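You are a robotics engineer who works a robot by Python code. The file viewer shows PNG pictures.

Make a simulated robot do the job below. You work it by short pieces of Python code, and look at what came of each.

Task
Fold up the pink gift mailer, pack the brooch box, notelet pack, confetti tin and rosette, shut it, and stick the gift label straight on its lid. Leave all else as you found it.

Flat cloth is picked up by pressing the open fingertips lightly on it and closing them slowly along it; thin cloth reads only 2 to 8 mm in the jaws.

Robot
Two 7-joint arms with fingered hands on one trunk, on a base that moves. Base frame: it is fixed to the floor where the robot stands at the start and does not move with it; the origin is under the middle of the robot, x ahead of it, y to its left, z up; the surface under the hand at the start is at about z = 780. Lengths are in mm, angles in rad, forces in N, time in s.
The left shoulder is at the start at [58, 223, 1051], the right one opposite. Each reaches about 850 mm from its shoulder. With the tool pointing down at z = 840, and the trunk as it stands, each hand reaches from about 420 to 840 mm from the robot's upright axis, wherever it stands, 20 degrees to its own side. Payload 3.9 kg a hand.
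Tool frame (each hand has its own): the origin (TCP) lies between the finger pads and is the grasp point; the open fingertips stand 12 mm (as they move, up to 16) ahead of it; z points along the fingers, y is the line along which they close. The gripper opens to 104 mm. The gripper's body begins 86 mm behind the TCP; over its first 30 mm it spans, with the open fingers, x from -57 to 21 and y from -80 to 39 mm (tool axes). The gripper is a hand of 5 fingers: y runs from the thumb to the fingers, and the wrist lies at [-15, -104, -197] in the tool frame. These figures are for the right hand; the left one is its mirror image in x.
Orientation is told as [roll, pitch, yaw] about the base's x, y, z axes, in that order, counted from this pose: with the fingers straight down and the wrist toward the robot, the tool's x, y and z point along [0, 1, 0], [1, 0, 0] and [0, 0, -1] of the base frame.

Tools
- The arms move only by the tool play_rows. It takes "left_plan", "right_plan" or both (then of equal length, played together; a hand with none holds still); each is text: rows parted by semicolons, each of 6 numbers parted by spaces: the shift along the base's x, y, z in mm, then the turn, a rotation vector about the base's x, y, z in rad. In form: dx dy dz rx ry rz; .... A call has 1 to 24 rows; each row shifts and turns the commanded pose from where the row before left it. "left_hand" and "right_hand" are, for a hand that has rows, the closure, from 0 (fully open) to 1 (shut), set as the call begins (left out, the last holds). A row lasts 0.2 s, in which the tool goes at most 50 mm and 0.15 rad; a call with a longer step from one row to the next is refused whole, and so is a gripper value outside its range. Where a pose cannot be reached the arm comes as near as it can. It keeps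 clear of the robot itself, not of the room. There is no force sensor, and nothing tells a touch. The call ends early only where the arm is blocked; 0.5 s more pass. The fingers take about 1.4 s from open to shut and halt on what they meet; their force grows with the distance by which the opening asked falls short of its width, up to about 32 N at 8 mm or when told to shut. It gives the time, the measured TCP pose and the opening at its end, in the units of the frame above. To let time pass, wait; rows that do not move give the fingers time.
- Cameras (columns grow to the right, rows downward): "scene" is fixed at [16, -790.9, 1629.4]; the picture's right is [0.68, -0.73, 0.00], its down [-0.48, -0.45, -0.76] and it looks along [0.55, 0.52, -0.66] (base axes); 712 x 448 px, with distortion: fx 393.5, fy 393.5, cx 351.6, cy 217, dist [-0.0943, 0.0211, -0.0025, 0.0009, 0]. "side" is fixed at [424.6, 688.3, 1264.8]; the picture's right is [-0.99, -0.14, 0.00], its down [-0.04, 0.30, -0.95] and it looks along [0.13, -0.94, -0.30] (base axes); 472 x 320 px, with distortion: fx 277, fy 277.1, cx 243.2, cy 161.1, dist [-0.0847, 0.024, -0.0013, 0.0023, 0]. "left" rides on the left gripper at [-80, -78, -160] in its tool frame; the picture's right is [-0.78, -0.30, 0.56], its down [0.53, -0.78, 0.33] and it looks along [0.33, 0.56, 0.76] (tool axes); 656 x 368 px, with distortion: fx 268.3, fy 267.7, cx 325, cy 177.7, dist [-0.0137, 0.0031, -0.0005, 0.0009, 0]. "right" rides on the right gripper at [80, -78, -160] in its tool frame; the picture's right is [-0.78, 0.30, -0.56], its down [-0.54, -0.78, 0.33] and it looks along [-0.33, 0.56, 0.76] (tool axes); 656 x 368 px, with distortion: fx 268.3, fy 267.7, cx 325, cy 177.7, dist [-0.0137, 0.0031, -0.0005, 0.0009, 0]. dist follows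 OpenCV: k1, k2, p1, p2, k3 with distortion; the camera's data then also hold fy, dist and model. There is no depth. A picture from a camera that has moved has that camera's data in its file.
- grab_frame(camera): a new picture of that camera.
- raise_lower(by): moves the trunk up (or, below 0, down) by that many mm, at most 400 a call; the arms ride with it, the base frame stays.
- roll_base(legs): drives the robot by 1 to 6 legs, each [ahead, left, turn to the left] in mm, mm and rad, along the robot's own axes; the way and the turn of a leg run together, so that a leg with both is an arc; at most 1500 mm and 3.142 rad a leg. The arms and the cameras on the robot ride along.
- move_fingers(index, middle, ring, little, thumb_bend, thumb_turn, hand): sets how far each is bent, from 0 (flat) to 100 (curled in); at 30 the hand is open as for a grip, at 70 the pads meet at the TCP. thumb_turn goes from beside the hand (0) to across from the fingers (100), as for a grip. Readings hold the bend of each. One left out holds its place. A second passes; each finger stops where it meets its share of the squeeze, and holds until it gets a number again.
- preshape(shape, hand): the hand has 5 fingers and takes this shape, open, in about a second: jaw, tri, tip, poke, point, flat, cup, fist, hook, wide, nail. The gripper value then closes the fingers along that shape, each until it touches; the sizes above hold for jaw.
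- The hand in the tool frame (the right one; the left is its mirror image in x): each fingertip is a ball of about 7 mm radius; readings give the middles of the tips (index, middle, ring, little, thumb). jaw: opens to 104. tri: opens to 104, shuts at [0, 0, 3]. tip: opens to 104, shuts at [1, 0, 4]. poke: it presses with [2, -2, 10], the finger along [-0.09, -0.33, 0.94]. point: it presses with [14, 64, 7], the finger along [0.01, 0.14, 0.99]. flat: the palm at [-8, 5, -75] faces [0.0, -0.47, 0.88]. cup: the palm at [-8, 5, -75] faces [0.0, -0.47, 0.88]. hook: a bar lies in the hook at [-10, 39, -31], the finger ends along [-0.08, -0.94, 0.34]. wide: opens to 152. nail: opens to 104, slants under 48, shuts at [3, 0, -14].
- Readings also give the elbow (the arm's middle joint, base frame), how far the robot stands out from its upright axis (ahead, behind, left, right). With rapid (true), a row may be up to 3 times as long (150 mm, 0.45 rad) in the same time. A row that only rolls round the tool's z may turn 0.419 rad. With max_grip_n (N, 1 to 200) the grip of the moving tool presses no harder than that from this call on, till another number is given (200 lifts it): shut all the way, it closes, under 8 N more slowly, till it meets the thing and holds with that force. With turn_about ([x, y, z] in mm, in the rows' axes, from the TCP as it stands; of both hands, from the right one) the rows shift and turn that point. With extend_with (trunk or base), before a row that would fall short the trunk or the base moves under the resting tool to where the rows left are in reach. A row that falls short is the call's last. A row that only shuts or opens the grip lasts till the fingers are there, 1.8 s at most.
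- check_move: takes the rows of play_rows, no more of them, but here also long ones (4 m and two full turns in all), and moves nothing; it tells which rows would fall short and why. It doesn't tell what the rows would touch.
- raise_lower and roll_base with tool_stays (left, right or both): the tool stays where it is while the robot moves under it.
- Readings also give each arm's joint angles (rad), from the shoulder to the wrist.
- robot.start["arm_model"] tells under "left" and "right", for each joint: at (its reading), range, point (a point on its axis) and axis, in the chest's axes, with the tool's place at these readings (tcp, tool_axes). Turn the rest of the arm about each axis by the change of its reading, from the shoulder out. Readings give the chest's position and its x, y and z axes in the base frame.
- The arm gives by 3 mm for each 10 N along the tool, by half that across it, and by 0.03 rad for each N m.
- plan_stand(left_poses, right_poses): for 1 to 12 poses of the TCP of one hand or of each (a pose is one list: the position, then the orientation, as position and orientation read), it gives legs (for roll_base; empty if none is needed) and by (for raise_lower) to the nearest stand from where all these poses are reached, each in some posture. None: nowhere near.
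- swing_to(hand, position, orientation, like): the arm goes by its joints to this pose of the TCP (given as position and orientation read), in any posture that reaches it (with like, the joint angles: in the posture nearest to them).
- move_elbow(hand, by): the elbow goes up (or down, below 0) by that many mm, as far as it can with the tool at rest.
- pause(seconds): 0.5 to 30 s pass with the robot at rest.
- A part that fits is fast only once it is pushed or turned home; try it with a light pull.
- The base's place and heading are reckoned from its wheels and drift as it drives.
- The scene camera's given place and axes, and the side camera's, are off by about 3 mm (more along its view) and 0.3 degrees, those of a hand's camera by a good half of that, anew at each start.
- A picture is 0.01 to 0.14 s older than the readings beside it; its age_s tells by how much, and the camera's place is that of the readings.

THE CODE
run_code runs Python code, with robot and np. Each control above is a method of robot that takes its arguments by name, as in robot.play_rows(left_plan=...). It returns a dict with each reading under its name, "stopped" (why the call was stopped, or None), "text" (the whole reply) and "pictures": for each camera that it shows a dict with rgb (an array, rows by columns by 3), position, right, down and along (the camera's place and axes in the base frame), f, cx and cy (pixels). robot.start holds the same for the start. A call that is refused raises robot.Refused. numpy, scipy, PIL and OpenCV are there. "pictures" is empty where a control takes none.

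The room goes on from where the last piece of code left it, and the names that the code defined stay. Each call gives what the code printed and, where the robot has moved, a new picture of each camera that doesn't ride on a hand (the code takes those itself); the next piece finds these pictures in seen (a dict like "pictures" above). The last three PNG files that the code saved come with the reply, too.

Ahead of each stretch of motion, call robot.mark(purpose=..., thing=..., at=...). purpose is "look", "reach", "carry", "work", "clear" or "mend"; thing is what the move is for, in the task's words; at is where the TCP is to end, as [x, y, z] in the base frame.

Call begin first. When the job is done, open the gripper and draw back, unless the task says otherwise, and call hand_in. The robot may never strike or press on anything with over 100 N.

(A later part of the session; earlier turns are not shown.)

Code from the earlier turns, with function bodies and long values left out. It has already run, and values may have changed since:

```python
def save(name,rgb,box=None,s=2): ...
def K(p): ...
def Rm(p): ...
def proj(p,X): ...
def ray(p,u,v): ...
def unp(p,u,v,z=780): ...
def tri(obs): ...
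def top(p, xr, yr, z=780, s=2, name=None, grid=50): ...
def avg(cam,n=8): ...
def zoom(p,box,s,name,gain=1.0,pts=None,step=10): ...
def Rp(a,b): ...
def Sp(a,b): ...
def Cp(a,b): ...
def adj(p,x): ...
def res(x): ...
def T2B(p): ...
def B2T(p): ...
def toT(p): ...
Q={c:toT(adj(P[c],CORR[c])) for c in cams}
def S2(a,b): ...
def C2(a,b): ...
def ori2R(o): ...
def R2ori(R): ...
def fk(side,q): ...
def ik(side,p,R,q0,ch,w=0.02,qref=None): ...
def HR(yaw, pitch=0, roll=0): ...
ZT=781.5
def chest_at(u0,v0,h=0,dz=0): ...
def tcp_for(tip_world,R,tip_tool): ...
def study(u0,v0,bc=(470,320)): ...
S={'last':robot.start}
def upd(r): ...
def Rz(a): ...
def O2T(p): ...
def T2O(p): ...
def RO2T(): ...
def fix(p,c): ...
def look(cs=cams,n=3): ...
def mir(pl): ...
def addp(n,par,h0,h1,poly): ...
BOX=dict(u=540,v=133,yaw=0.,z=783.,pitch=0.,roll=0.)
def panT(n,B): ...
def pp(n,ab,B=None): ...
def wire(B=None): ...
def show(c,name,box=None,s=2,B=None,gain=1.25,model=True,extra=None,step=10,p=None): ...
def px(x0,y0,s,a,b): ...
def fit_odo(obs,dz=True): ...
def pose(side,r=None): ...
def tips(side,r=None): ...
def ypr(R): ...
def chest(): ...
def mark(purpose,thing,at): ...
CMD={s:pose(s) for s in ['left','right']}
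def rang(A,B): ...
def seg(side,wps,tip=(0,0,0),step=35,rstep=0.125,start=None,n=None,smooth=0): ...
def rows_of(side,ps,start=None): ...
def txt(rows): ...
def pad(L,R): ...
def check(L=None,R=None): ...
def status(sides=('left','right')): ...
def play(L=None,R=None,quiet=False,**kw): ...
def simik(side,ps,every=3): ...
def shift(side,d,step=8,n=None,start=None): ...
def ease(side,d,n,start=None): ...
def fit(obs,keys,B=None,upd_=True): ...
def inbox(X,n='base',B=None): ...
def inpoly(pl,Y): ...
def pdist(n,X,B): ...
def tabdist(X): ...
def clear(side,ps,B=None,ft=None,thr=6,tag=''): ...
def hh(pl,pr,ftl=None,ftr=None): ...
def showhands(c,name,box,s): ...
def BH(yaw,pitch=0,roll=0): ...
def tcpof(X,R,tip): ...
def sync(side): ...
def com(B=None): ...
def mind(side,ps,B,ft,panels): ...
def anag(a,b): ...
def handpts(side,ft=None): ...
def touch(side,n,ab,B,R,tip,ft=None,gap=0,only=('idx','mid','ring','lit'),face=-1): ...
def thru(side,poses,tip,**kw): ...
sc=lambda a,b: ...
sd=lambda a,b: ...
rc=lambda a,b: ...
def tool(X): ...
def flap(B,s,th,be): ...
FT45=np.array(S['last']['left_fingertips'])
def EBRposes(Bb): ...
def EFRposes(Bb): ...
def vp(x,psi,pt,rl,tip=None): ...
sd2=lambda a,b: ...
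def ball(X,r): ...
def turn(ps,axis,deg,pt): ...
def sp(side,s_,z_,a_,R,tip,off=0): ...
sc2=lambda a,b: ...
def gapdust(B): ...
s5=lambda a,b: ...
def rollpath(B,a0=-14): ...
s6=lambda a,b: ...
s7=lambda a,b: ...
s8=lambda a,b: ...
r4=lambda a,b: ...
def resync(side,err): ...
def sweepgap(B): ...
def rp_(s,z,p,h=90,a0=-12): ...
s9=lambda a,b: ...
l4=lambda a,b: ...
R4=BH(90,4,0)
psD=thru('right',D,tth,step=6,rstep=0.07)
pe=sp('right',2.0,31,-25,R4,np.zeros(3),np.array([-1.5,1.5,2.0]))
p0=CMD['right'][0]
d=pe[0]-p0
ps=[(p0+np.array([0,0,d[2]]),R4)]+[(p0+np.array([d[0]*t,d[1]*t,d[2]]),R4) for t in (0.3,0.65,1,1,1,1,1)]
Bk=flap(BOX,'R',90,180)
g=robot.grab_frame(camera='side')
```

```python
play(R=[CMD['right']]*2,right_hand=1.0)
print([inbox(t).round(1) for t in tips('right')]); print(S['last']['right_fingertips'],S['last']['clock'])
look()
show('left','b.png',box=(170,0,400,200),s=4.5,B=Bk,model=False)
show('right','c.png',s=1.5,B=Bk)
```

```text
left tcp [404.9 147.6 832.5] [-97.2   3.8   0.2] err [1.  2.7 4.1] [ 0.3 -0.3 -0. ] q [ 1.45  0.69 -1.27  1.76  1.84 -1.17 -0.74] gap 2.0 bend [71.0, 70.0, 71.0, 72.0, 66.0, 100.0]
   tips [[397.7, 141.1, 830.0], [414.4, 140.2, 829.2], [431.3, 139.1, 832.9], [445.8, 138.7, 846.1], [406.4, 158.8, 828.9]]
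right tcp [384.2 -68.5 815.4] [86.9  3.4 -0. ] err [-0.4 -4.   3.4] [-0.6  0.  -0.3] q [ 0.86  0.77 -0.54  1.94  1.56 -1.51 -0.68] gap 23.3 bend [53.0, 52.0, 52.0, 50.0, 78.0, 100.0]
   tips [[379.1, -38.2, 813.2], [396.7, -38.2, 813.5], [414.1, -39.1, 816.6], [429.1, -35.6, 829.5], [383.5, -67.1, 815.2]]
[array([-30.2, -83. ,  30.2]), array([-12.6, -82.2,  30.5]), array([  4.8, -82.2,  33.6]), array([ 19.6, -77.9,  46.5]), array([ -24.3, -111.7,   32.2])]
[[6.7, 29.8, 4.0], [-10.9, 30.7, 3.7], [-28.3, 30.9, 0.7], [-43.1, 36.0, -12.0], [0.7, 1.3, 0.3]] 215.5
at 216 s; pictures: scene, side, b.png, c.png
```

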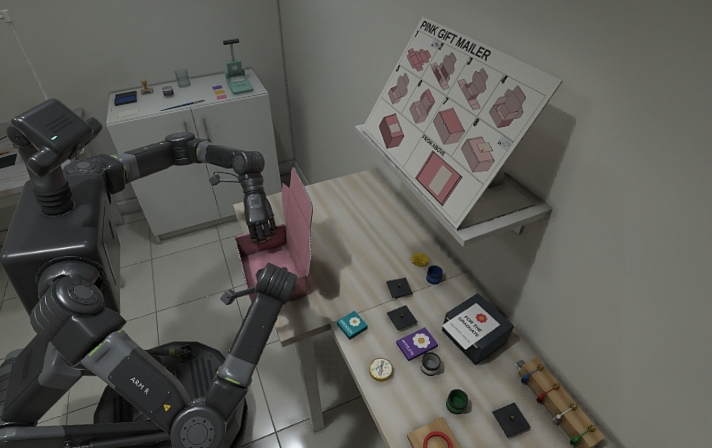

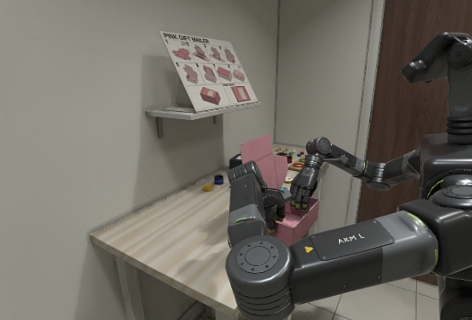

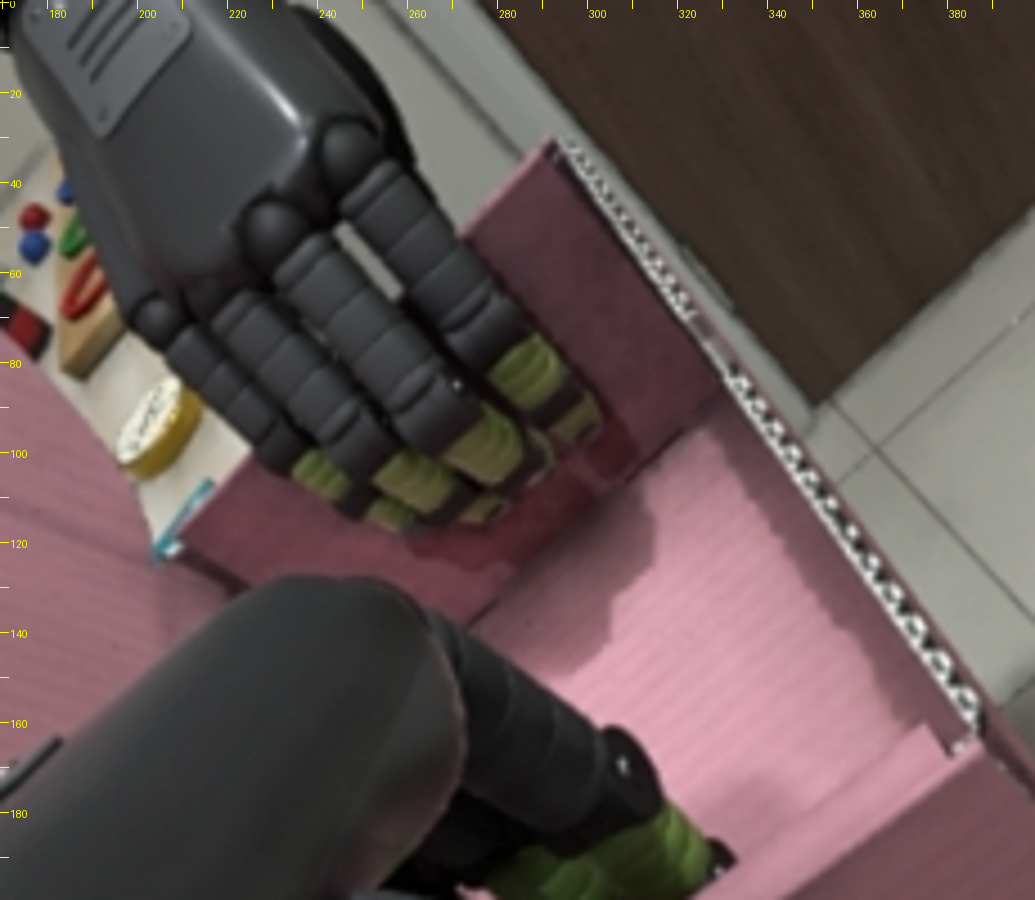

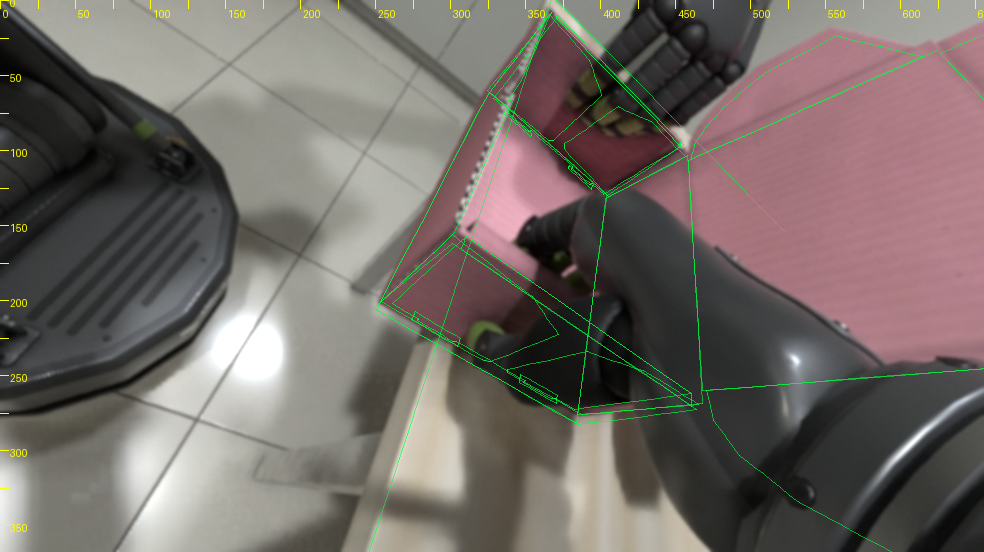

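```python
bdir=pp('base',(0,1,0))-pp('base',(0,0,0))
ps=ease('right',-bdir*10,5)+[]
ps+= [ps[-1]]*2
mark('work','pink gift mailer right inner wall (press tabs into slots)',ps[-1][0])
play(R=ps)
print([inbox(t).round(1) for t in tips('right')]); print(S['last']['right_fingertips'],S['last']['clock'])
look()
show('left','b.png',box=(170,0,400,200),s=4.5,B=Bk,model=False)
show('right','c.png',s=1.5,B=Bk)
```

```text
left tcp [405.1 149.2 833.8] [-97.2   3.8   0.2] err [1.3 4.3 5.4] [ 0.3 -0.3 -0. ] q [ 1.45  0.69 -1.27  1.76  1.84 -1.17 -0.74] gap 2.2 bend [71.0, 70.0, 71.0, 72.0, 66.0, 100.0]
   tips [[398.1, 144.2, 830.8], [414.7, 141.8, 830.5], [431.6, 140.7, 834.2], [445.8, 141.0, 847.0], [406.7, 160.4, 830.2]]
right tcp [382.6 -74.8 816.2] [87.2  3.6 -0.1] err [-1.5 -0.3  4.2] [-0.4 -0.1  0. ] q [ 0.85  0.79 -0.52  1.94  1.58 -1.51 -0.7 ] gap 13.2 bend [56.0, 56.0, 55.0, 55.0, 70.0, 100.0]
   tips [[378.7, -48.3, 814.9], [394.8, -48.4, 814.3], [410.6, -48.9, 818.5], [426.6, -49.0, 830.3], [382.6, -66.7, 816.7]]
[array([-30.1, -93.1,  31.9]), array([-14. , -92.4,  31.3]), array([  1.8, -92.1,  35.5]), array([ 17.8, -91.5,  47.3]), array([ -25.3, -111.3,   33.7])]
[[5.2, 26.1, 2.9], [-10.9, 26.8, 3.6], [-26.7, 27.3, -0.5], [-42.7, 28.7, -12.2], [0.4, 8.1, 0.0]] 217.7
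at 218 s; pictures: scene, side, b.png, c.png
```

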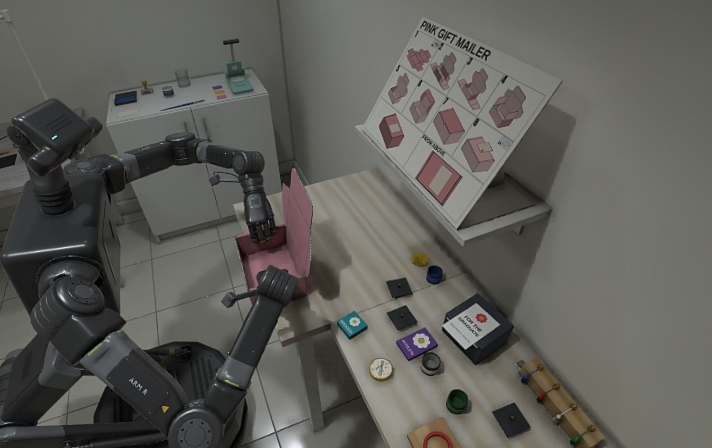

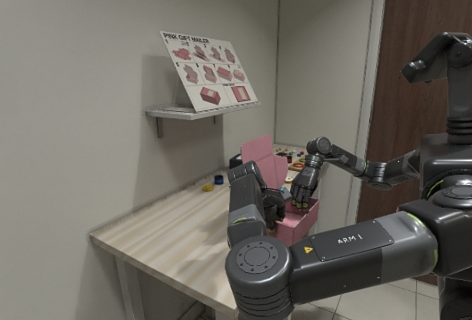

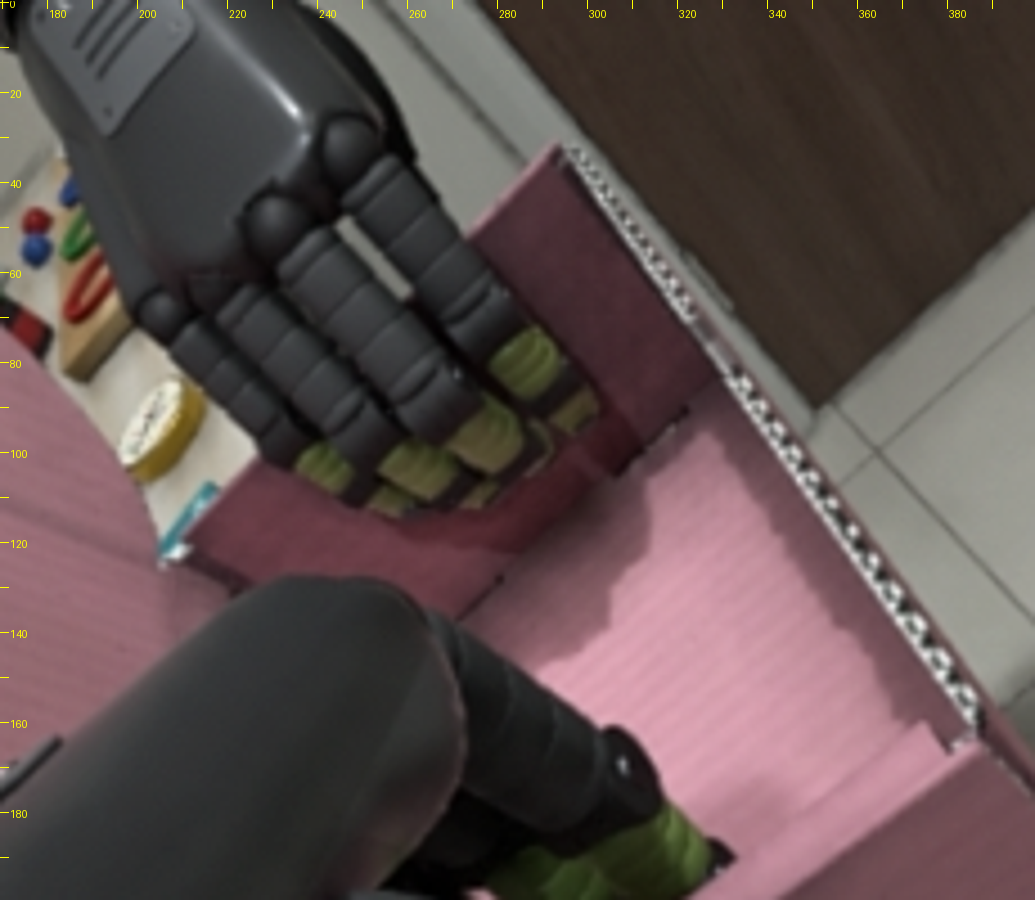

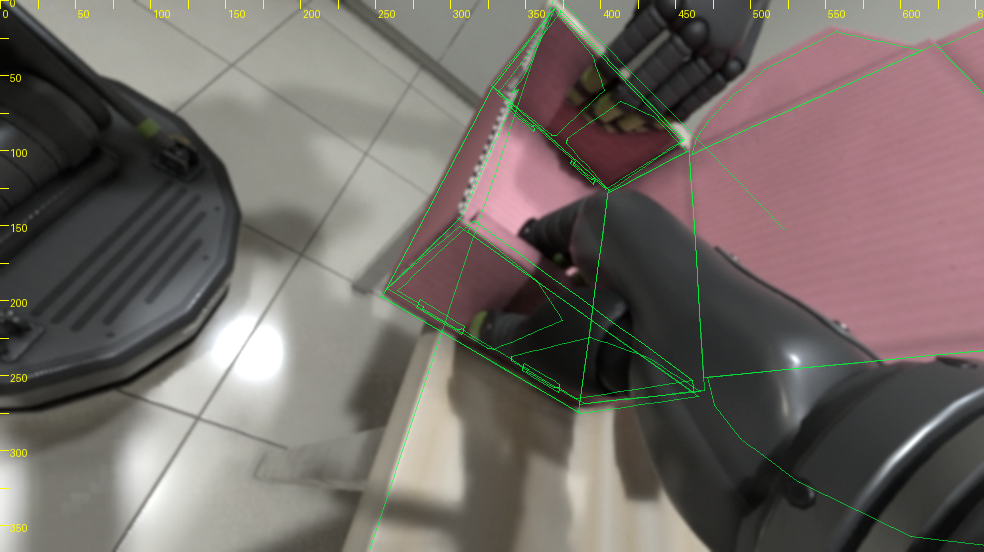

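```python
r=S['last']; print([k for k in r.keys()])
xy=r['robot x, y, heading']; print(O2T([xy[0],xy[1],0]), np.degrees(xy[2])+23)
show('scene','a.png',box=(330,240,530,400),s=5,model=False)
```

```text
['stopped', 'text', 'clock', 'left_position', 'left_orientation', 'left_finger_gap', 'left_shape', 'left_bend', 'left_fingertips', 'left_joint angles', 'left_elbow', 'right_position', 'right_orientation', 'right_finger_gap', 'right_shape', 'right_bend', 'right_fingertips', 'right_joint angles', 'right_elbow', "right joints allow a turn about the tool's z of", 'trunk travel left (down, up)', 'robot x, y, heading', 'stands out', 'chest position', 'chest axes', 'pictures']
[-5.19619276e+01  8.70591645e+01  1.02480587e-03] 0.4254628718455642
at 218 s; pictures: a.png
```

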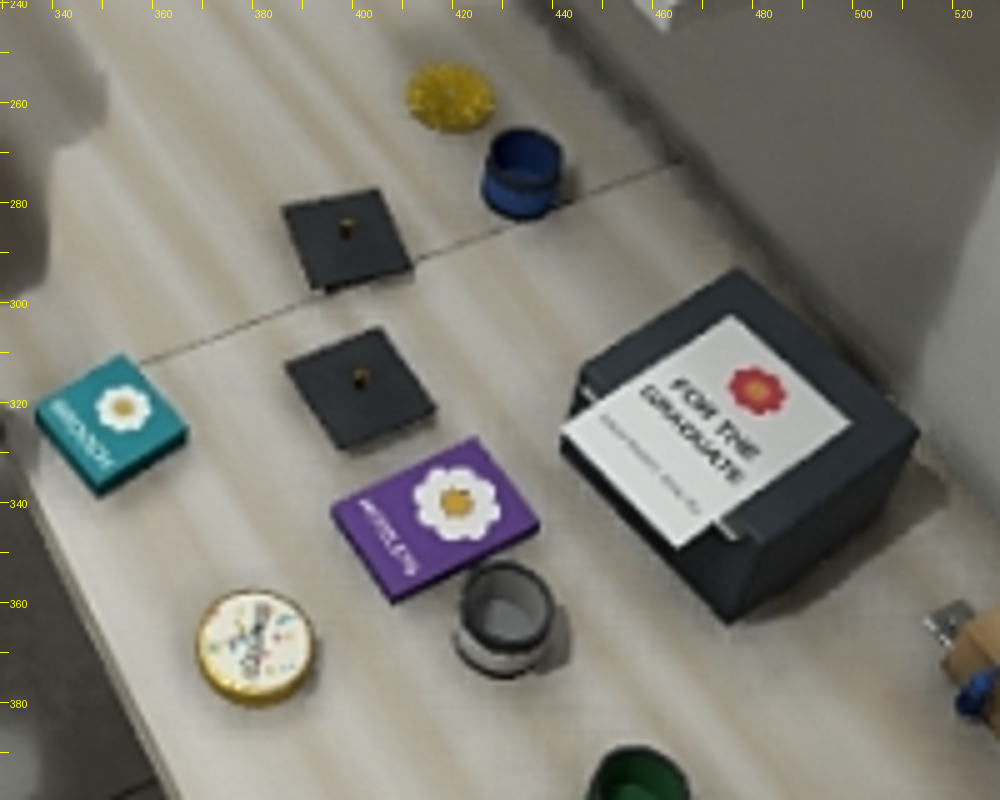

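```python
si=lambda a,b:px(330,240,5,a,b)
def quad(pts,z,cam='scene',f=si):
    X=np.array([unp(Q[cam],*f(*p),z) for p in pts]); c=X.mean(0)
    e=[X[(i+1)%4]-X[i] for i in range(4)]
    print('centre',c.round(1),'sides',[round(float(np.linalg.norm(x)),1) for x in e],'dirs',[round(float(np.degrees(np.arctan2(x[1],x[0]))),1) for x in e]); print(X.round(0)[:,:2].tolist()); return X
print('brooch'); quad([(35,408),(121,353),(189,425),(99,484)],ZT+20)
print('notelets'); quad([(331,508),(476,437),(541,521),(393,594)],ZT+13)
print('label'); quad([(561,431),(733,316),(851,423),(678,549)],ZT+76)
print('disp'); quad([(581,374),(738,268),(919,431),(760,548)],ZT+75)
print('cap1'); quad([(282,206),(378,188),(413,266),(313,288)],ZT+8)
print('cap2'); quad([(286,366),(381,327),(437,407),(340,449)],ZT+8)
for n,p,z in [('tin',(255,641),16),('tinL',(196,641),16),('tinR',(315,641),16),('ros',(451,95),10),('rosL',(406,97),6),('rosR',(497,97),6),('grey',(507,604),40),('blue',(524,158),35),('dispbot',(731,624),0),('broochbot',(101,497),0),('notebot',(394,604),0)]:
    print(n,unp(Q['scene'],*si(*p),ZT+z).round(0))
```

```text
brooch
centre [ 551.8 -207.4  801.5] sides [54.5, 54.9, 55.7, 54.2] dirs [13.9, -76.3, -166.8, 102.4]
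[[519.0, -187.0], [572.0, -174.0], [585.0, -228.0], [531.0, -240.0]]
notelets
centre [ 673.8 -318.2  794.5] sides [85.3, 54.1, 84.3, 52.6] dirs [3.7, -86.3, -177.3, 94.8]
[[629.0, -294.0], [714.0, -289.0], [718.0, -343.0], [634.0, -347.0]]
label
centre [ 785.7 -362.2  857.5] sides [115.2, 75.3, 114.7, 75.0] dirs [10.0, -80.4, -170.1, 100.0]
[[723.0, -335.0], [836.0, -315.0], [849.0, -389.0], [736.0, -409.0]]
disp
centre [ 812.9 -358.3  856.5] sides [109.6, 116.3, 107.4, 113.9] dirs [10.7, -80.9, -170.6, 100.1]
[[749.0, -312.0], [857.0, -291.0], [876.0, -406.0], [770.0, -424.0]]
cap1
centre [ 720.1 -146.1  789.5] sides [56.2, 56.9, 57.1, 58.4] dirs [-10.8, -100.3, 170.7, 78.8]
[[698.0, -113.0], [753.0, -123.0], [743.0, -179.0], [687.0, -170.0]]
cap2
centre [ 679.1 -235.7  789.5] sides [57.0, 55.4, 56.9, 55.5] dirs [1.4, -88.9, -178.5, 91.3]
[[650.0, -209.0], [707.0, -207.0], [708.0, -263.0], [651.0, -264.0]]
tin [ 563. -343.  798.]
tinL [ 539. -332.  798.]
tinR [ 588. -354.  798.]
ros [827. -80. 792.]
rosL [804. -67. 788.]
rosR [853. -89. 787.]
grey [ 668. -385.  822.]
blue [ 824. -157.  816.]
dispbot [ 775. -422.  782.]
broochbot [ 534. -236.  782.]
notebot [ 636. -346.  782.]
at 218 s; pictures: none, as the robot has not moved
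```

```python
ch0=chest()
def tryik(side,p,R,d,q0=None,tag=''):
    ch=(ch0[0]+np.array([*d,0][:3],float),ch0[1])
    q0=np.array(q0 if q0 is not None else [0.5,0.9,-0.2,1.6,1.6,-1.2,0.0]) 
    if side=='left' and q0 is None: pass
    q,e,er=ik(side,np.array(p,float),R,q0,ch,w=0.01); J=fk(side,q)[2]
    print(tag,side,q.round(2),'err %.1f %.2f'%(e,er),'elbow',(ch[0]+ch[1]@J[3]).round(0),'wrist',(ch[0]+ch[1]@J[5]).round(0)); return q
Rside=lambda h:HR(h,0,90)   # R: y along heading, z to the left
print(Rside(0).round(2))
for d in [(112,138)]:
    bu,bv=415+d[0],46+d[1]
    tryik('right',(552,-207,792),HR(13.5),d,tag='brooch')
    tryik('right',(644,-319,791),HR(94),d,tag='notelets')
    tryik('right',(563,-343,791),HR(20),d,tag='tin')
    tryik('right',(827,-80,790),HR(0),d,tag='rosette')
    tryik('right',(827,-80,790),HR(-15),d,tag='rosette')
    tryik('right',(bu+5,bv+38,795),HR(0),d,tag='place')
    tryik('right',(738,-371,857),HR(10,85),d,tag='label')
    tryik('right',(bu+112,bv-20,1058),HR(0,20),d,tag='tuck0')
    tryik('right',(bu+39,bv-20,983),HR(0,85),d,tag='tuck1')
    for s,sg in (('right',1),('left',-1)):
        q=tryik(s,(bu+90,bv-sg*140,965),HR(0,0,sg*75),d,tag='flap0')
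        q=tryik(s,(bu+35,bv-sg*90,965),HR(-sg*68,0,sg*75),d,q,tag='flap1')
        q=tryik(s,(bu-45,bv-sg*90,905),HR(-sg*68,0,sg*75),d,q,tag='flap2')
```

```text
[[ 0.  1.  0.]
 [ 0.  0.  1.]
 [ 1.  0. -0.]]
brooch right [ 0.33  1.2  -0.06  1.8   1.24 -1.12  0.01] err 0.0 0.00 elbow [ 160. -299.  938.] wrist [ 454. -246.  989.]
notelets right [ 1.57  0.71 -0.64  0.13  1.24 -1.69 -2.22] err 11.2 0.25 elbow [ 376. -197. 1026.] wrist [ 613. -384. 1002.]
tin right [ 0.56  1.2  -0.11  1.25  1.52 -1.21 -0.65] err 0.0 0.00 elbow [ 185. -298.  947.] wrist [ 470. -393.  988.]
rosette right [ 1.42  0.36 -0.74  0.58  0.78 -1.03  0.06] err 0.0 0.00 elbow [420. -96. 970.] wrist [723. -95. 987.]
rosette right [ 1.41  0.34 -0.77  0.63  0.58 -1.09  0.43] err 0.0 0.00 elbow [421. -90. 965.] wrist [722. -67. 987.]
place right [ 0.95  0.19 -0.94  2.01  0.24 -1.93  1.03] err 0.0 0.00 elbow [357. -39. 830.] wrist [428. 207. 992.]
label right [ 1.09  0.67  0.55  0.13  2.24 -1.19 -2.24] err 5.6 0.12 elbow [ 330. -204.  914.] wrist [ 525. -399.  787.]
tuck0 right [ 1.5   0.25 -0.73  1.84  0.43 -1.92  0.83] err 0.0 0.00 elbow [435. -59. 991.] wrist [ 473.  149. 1208.]
tuck1 right [ 0.02 -0.4  -0.31  2.21  0.55  0.01 -1.05] err 0.0 0.00 elbow [ 94. 138. 752.] wrist [360. 149. 896.]
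flap0 right [ 0.68  0.73 -0.13  1.79  1.62 -0.98  0.79] err 0.0 0.00 elbow [ 258. -211.  848.] wrist [ 513. -150. 1002.]
flap1 right [ 0.42 -0.04 -0.48  2.44 -0.71 -1.49  1.77] err 0.0 0.00 elbow [218.  30. 740.] wrist [ 343.  118. 1002.]
flap2 right [ 0.09  0.12 -0.74  2.51 -1.1  -1.4   2.11] err 5.1 0.09 elbow [108. -22. 725.] wrist [267. 138. 927.]
flap0 left [ 0.73  0.48 -0.2   1.88  1.28 -1.03  0.98] err 0.0 0.00 elbow [289. 602. 815.] wrist [ 513.  518. 1002.]
flap1 left [ 0.59 -0.07 -0.81  2.25 -0.89 -1.68  2.  ] err 0.0 0.00 elbow [263. 414. 759.] wrist [ 343.  250. 1002.]
flap2 left [ 0.35  0.06 -1.04  2.38 -1.11 -1.69  2.15] err 0.0 0.00 elbow [188. 454. 730.] wrist [263. 250. 942.]
at 218 s; pictures: none, as the robot has not moved
```

```python
def scan(d,bu,bv,dz=0):
    print('--- stand',(-52+d[0],87+d[1]),'box',bu,bv)
    d3=(d[0],d[1],0); dZ=(d[0],d[1],dz)
    tryik('right',(644,-319,791),HR(94),d3,tag='notelets')
    tryik('right',(827,-80,790),HR(5),d3,tag='rosette')
    tryik('right',(bu+5,bv+38,795),HR(15),d3,tag='place')
    tryik('right',(735,-350,857),HR(0,62),d3,tag='label')
    tryik('right',(bu-50,bv,895),HR(-10,62),d3,tag='labelput')
    tryik('right',(bu+112,bv-20,1058),HR(0,25),d3,tag='tuck0')
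    tryik('right',(bu+39,bv-20,983),HR(0,85),d3,tag='tuck1')
    for s,sg in (('right',1),('left',-1)):
        q=tryik(s,(bu+90,bv-sg*140,965),HR(0,0,sg*70),dZ,tag='flap0')
        q=tryik(s,(bu+35,bv-sg*90,965),HR(-sg*66,0,sg*70),dZ,q,tag='flap1')
        q=tryik(s,(bu-45,bv-sg*90,905),HR(-sg*66,0,sg*70),dZ,q,tag='flap2')
scan((110,20),590,200)
scan((110,45),600,210,100)
```

```text
--- stand (58, 107) box 590 200
notelets right [ 1.55  0.56 -0.6   0.17  1.27 -1.84 -2.03] err 0.5 0.01 elbow [ 399. -276. 1014.] wrist [ 664. -421.  989.]
rosette right [ 1.42  0.21 -0.79  0.64  0.7  -1.06  0.19] err 0.0 0.00 elbow [ 428. -166.  963.] wrist [ 724. -104.  987.]
place right [ 1.11 -0.11 -0.98  1.47  0.28 -1.61  0.81] err 0.0 0.00 elbow [385. -57. 870.] wrist [498. 196. 992.]
label right [ 0.51  0.86 -0.24  1.4   1.15  0.11 -0.26] err 0.0 0.00 elbow [ 209. -358.  854.] wrist [ 512. -365.  857.]
labelput right [ 0.88 -0.08 -1.41  1.81 -1.07 -1.77  1.18] err 0.0 0.00 elbow [332. -66. 808.] wrist [318. 224. 896.]
tuck0 right [ 1.59 -0.09 -0.87  1.38  0.2  -1.66  0.88] err 0.0 0.00 elbow [ 440.  -66. 1016.] wrist [ 524.  165. 1193.]
tuck1 right [ 0.92  0.08 -1.2   1.72 -1.3  -1.23  1.41] err 0.0 0.00 elbow [ 347. -118.  818.] wrist [423. 165. 896.]
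flap0 right [ 0.93  0.34 -0.3   1.64  1.15 -1.06  0.92] err 0.0 0.00 elbow [ 346. -216.  840.] wrist [ 576. -131. 1018.]
flap1 right [ 0.82 -0.09 -0.8   1.98 -0.69 -1.72  2.08] err 0.0 0.00 elbow [325. -67. 802.] wrist [ 409.  128. 1018.]
flap2 right [ 0.61 -0.01 -1.    2.16 -0.87 -1.78  2.18] err 0.0 0.00 elbow [266. -92. 760.] wrist [329. 128. 958.]
flap0 left [ 0.94  0.68 -0.21  1.43  1.64 -1.12  0.58] err 0.0 0.00 elbow [306. 538. 879.] wrist [ 576.  530. 1018.]
flap1 left [ 0.6   0.09 -0.3   2.27 -0.4  -1.51  1.73] err 0.0 0.00 elbow [270. 358. 763.] wrist [ 409.  272. 1018.]
flap2 left [ 0.26  0.16 -0.37  2.49 -0.53 -1.41  1.83] err 0.0 0.00 elbow [162. 378. 729.] wrist [329. 272. 958.]
--- stand (58, 132) box 600 210
notelets right [ 1.56  0.59 -0.6   0.13  1.24 -1.81 -2.08] err 2.6 0.06 elbow [ 395. -258. 1020.] wrist [ 653. -415.  992.]
rosette right [ 1.41  0.25 -0.77  0.64  0.73 -1.05  0.14] err 0.0 0.00 elbow [ 426. -153.  964.] wrist [ 724. -104.  987.]
place right [ 1.12 -0.08 -0.97  1.48  0.31 -1.59  0.79] err 0.0 0.00 elbow [388. -44. 872.] wrist [508. 206. 992.]
label right [ 0.56  0.97 -0.38  1.33  1.08  0.2  -0.07] err 0.0 0.00 elbow [ 210. -352.  882.] wrist [ 512. -365.  857.]
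labelput right [ 0.85 -0.04 -1.36  1.84 -1.08 -1.72  1.17] err 0.0 0.00 elbow [328. -54. 802.] wrist [328. 234. 896.]
tuck0 right [ 1.58 -0.06 -0.86  1.38  0.21 -1.64  0.86] err 0.0 0.00 elbow [ 441.  -51. 1014.] wrist [ 534.  175. 1193.]
tuck1 right [ 0.36 -0.4  -0.51  1.73  1.08  0.39 -1.59] err 0.0 0.00 elbow [192.  50. 763.] wrist [433. 175. 896.]
flap0 right [ 0.78  0.35 -0.31  1.5   1.27 -0.91  0.65] err 0.0 0.00 elbow [ 312. -194.  910.] wrist [ 586. -121. 1018.]
flap1 right [ 0.49 -0.12 -0.67  1.9  -0.86 -1.34  2.12] err 0.0 0.00 elbow [235. -34. 850.] wrist [ 419.  138. 1018.]
flap2 right [ 0.25 -0.02 -0.82  2.02 -1.03 -1.33  2.28] err 0.0 0.00 elbow [157. -66. 826.] wrist [339. 138. 958.]
flap0 left [ 0.8   0.59 -0.21  1.32  1.65 -1.03  0.36] err 0.0 0.00 elbow [293. 538. 941.] wrist [ 586.  540. 1018.]
flap1 left [ 0.28 -0.4  -0.03  2.13 -0.52 -0.91  1.37] err 0.0 0.00 elbow [169. 230. 854.] wrist [ 419.  282. 1018.]
flap2 left [-0.09 -0.38 -0.09  2.26 -0.52 -0.7   1.44] err 0.0 0.00 elbow [ 59. 234. 852.] wrist [339. 282. 958.]
at 218 s; pictures: none, as the robot has not moved
```

```python
pLm,RLm=pose('left'); pRm,RRm=pose('right')
c0=np.array([414.5,48,783.]); dT=np.array([572-110-414.5,195-48,0]); dy=2.5
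L0=(CMD['left'][0]+np.array([0.4,2.0,4.8]),CMD['left'][1]); R0_=(CMD['right'][0]+np.array([0,-0.5,2.0]),CMD['right'][1])
psL=ease('left',L0[0]-CMD['left'][0],2); psR=ease('right',R0_[0]-CMD['right'][0],2)
N=11
for k in range(1,N+1):
    t=0.5-0.5*np.cos(np.pi*k/N)
    for P0_,out in ((L0,psL),(R0_,psR)):
        p,R=turn(P0_,(0,0,1),dy*t,c0); out.append((p+dT*t,R))
check(psL,psR)
mark('carry','pink gift mailer (to its packing place)',psR[-1][0]+np.array([110,0,0]))
ok=play(psL,psR)
eL=pose('left')[0]-CMD['left'][0]; eR=pose('right')[0]-CMD['right'][0]
look(['scene']); BOX.update(u=462,v=195,yaw=0,outR=90,spR=90,inR=90)
show('scene','a.png',box=(210,120,400,310),s=5)
```

```text
every row is in reach
left fingertips at the last pose, as now bent (base frame): [[525.0, 96.0, 832.0], [541.0, 87.0, 831.0], [556.0, 81.0, 834.0], [569.0, 76.0, 847.0], [540.0, 108.0, 830.0]]
right fingertips at the last pose, as now bent (base frame): [[441.0, -76.0, 816.0], [457.0, -81.0, 816.0], [472.0, -88.0, 819.0], [487.0, -93.0, 831.0], [439.0, -94.0, 818.0]]
left tcp [448.  296.9 834.8] [-94.8   3.8  -0.1] err [0.5 3.6 1.6] [ 0.3  0.  -0.2] q [ 1.41  0.91 -1.18  1.55  2.   -1.36 -1.1 ] gap 1.3 bend [70.0, 70.0, 71.0, 72.0, 67.0, 100.0]
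   tips [[440.7, 290.3, 832.2], [459.0, 289.8, 830.7], [474.8, 289.6, 835.0], [489.0, 290.4, 847.8], [447.2, 309.1, 831.3]]
right tcp [435.8  73.1 816.5] [89.9  3.6 -0.1] err [-1.2  2.3  2.5] [-0.4 -0.1  0.2] q [ 1.08  0.39 -0.76  1.67  1.37 -1.49 -0.6 ] gap 13.1 bend [56.0, 56.0, 55.0, 55.0, 70.0, 100.0]
   tips [[430.6, 99.4, 815.2], [446.7, 100.1, 814.6], [463.0, 99.8, 818.3], [477.5, 101.3, 830.2], [435.4, 81.2, 817.0]]
at 221 s; pictures: scene, side, a.png
```

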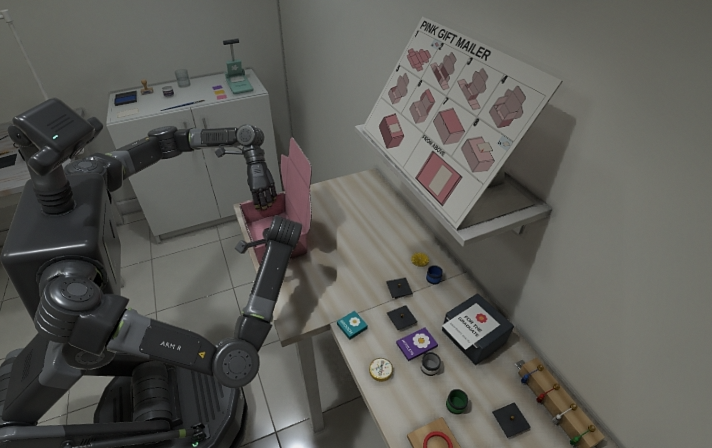

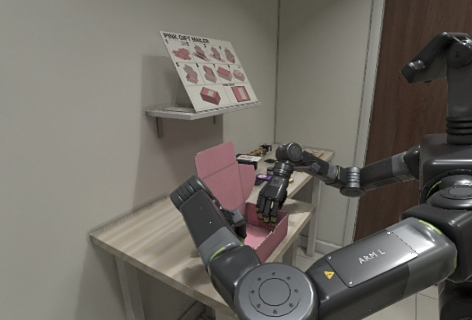

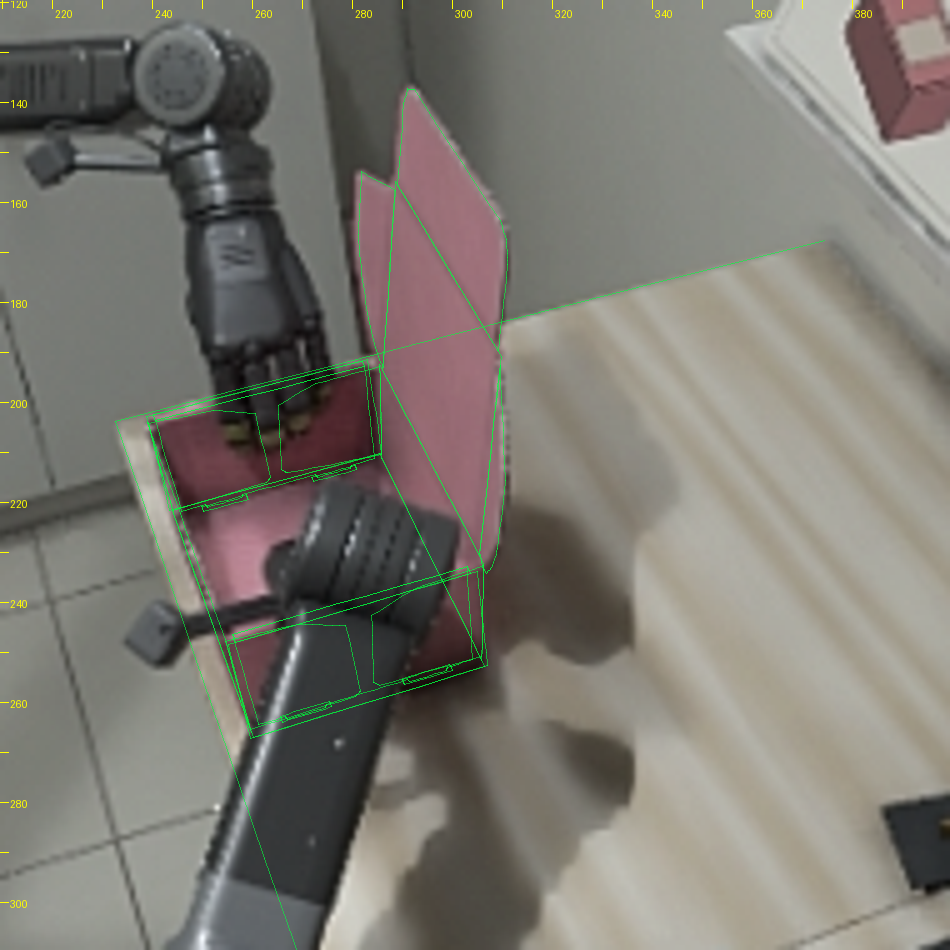

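```python
mark('carry','pink gift mailer (to its packing place)',CMD['right'][0]+np.array([110,0,0]))
r=upd(robot.roll_base(legs=[[110,0,0]])); print(r['stopped'], r['robot x, y, heading'])
resync('left',eL); resync('right',eR); status()
look(); BOX.update(u=572)
show('scene','a.png',box=(240,120,400,280),s=6)
show('left','b.png',s=1.5)
show('right','c.png',s=1.5)
```

```text
None [98.5, 60.2, -0.395]
left tcp [556.9 296.9 834.4] [-95.    3.7  -0.1] err [0.5 3.6 1.6] [0. 0. 0.] q [ 1.41  0.91 -1.18  1.55  2.   -1.36 -1.1 ] gap 1.3 bend [70.0, 70.0, 71.0, 72.0, 67.0, 100.0]
   tips [[549.6, 290.3, 831.8], [567.9, 289.7, 830.3], [583.2, 289.7, 836.8], [598.6, 291.2, 847.6], [556.2, 309.1, 830.9]]
right tcp [544.1  73.2 816.1] [89.9  3.9  0. ] err [-1.2  2.3  2.5] [0. 0. 0.] q [ 1.08  0.38 -0.75  1.67  1.37 -1.49 -0.61] gap 13.0 bend [56.0, 56.0, 56.0, 55.0, 70.0, 100.0]
   tips [[538.5, 99.8, 814.2], [555.1, 100.2, 814.3], [572.3, 100.0, 818.5], [585.9, 101.4, 829.9], [544.7, 81.0, 816.9]]
at 223 s; pictures: scene, side, a.png, b.png, c.png
```

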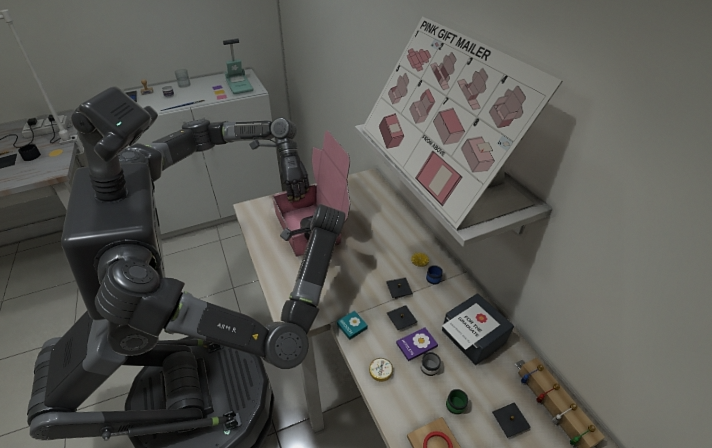

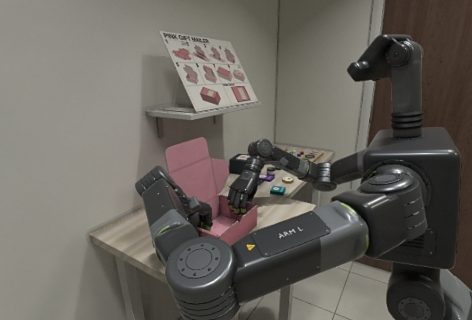

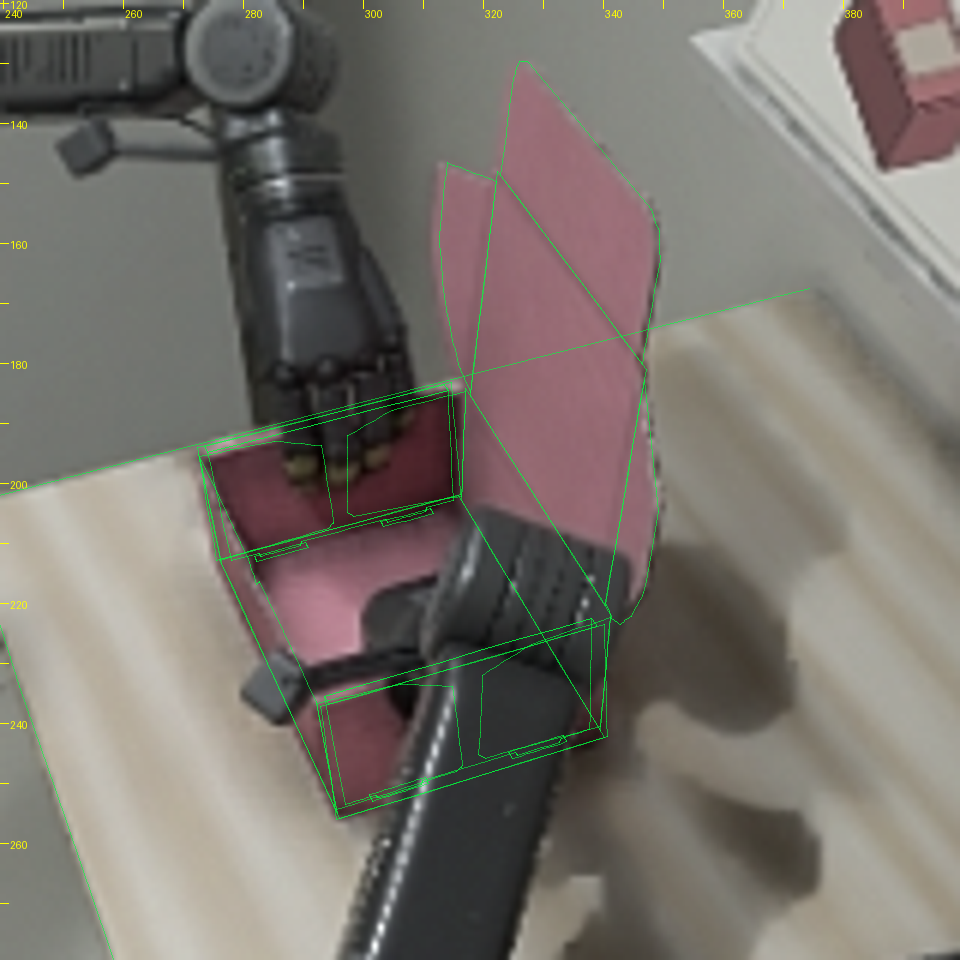

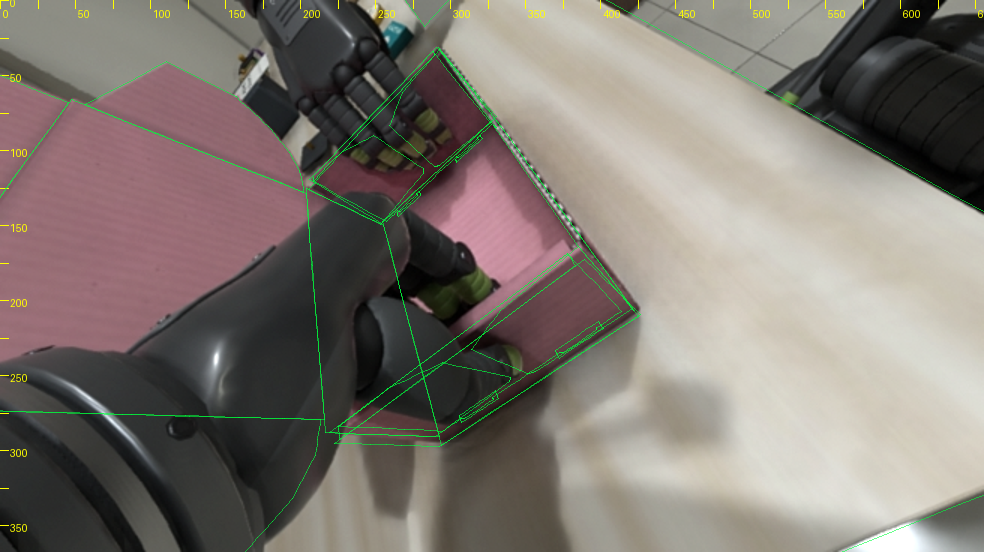

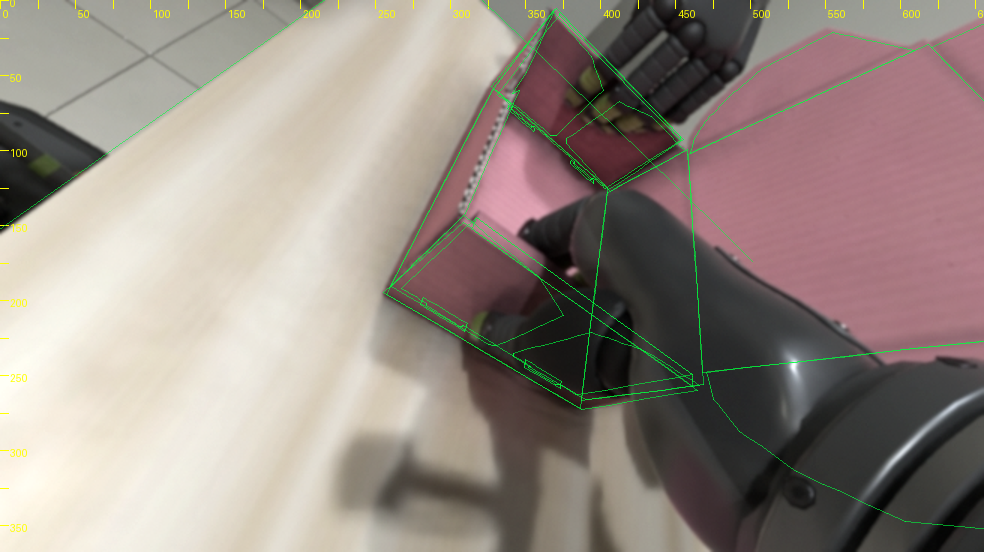

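```python
BOX.update(u=571,v=196)
print(FT45)
FT45R=np.array(FT45)*([-1,1,1] if FT45[3][0]>0 else [1,1,1])
p0,Ra=CMD['right']
Rb=HR(13.5,0,0); cb=np.array([551.8,-207.4,ZT])
pb=cb+Rb@np.array([6,0,0])
w=[(p0+np.array([0,6,25]),Ra),(p0+np.array([-2,6,85]),Ra),(np.array([540,-20,915.]),HR(72,2,0)),(np.array([545,-150,890.]),HR(30,0,0)),(pb+np.array([0,0,75]),Rb)]
ps=[CMD['right']]*2+seg('right',w,step=32,smooth=0.8); print(len(ps))
for k in range(2,len(ps),2): clear('right',ps[k],ft=FT45R,thr=12,tag=k)
check(R=ps)
mark('reach','brooch box',pb+np.array([0,0,12]))
play(R=ps,right_hand=0.47)
look()
show('left','b.png',box=(170,0,400,200),s=4.5,model=False)
show('right','c.png',s=1.5,model=False,extra=[np.array([[519,-187,801.5],[572,-174,801.5],[585,-228,801.5],[531,-240,801.5],[519,-187,801.5]])])
show('scene','a.png',box=(240,120,400,280),s=6)
```

```text
[[ -6.1  48.8   3.9]
 [ 10.4  48.6   4.3]
 [ 26.8  50.2  -0.6]
 [ 42.3  46.5 -14.1]
 [ -0.3 -49.    3.4]]
16
2 | 
4 | 
6 | 
8 | 
10 | 
12 | 
14 | 
every row is in reach
right fingertips at the last pose, as now bent (base frame): [[462.0, -396.0, 856.0], [460.0, -413.0, 857.0], [457.0, -430.0, 861.0], [457.0, -444.0, 872.0], [443.0, -399.0, 860.0]]
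left tcp [557.4 295.6 833.7] [-94.7   3.8  -0.2] err [1.  2.2 0.9] [-0.1  0.1  0.3] q [ 1.41  0.91 -1.18  1.55  2.   -1.36 -1.1 ] gap 1.6 bend [69.0, 70.0, 71.0, 72.0, 67.0, 100.0]
   tips [[550.1, 286.7, 830.9], [567.1, 288.2, 830.3], [584.1, 289.4, 835.1], [597.9, 291.4, 846.8], [557.0, 306.4, 830.2]]
right tcp [ 548.  -200.2  858.6] [13.3  0.1  0.2] err [-2.4  1.3  2.1] [ 0.2 -0.  -0.2] q [ 0.8   1.02 -0.38  2.1   1.02 -1.48  0.46] gap 80.5 bend [39.0, 39.0, 39.0, 40.0, 39.0, 99.0]
   tips [[592.9, -183.4, 854.5], [597.2, -200.1, 854.6], [600.9, -216.6, 858.1], [604.6, -230.0, 872.2], [501.1, -211.1, 855.6]]
at 229 s; pictures: scene, side, b.png, c.png, a.png
```

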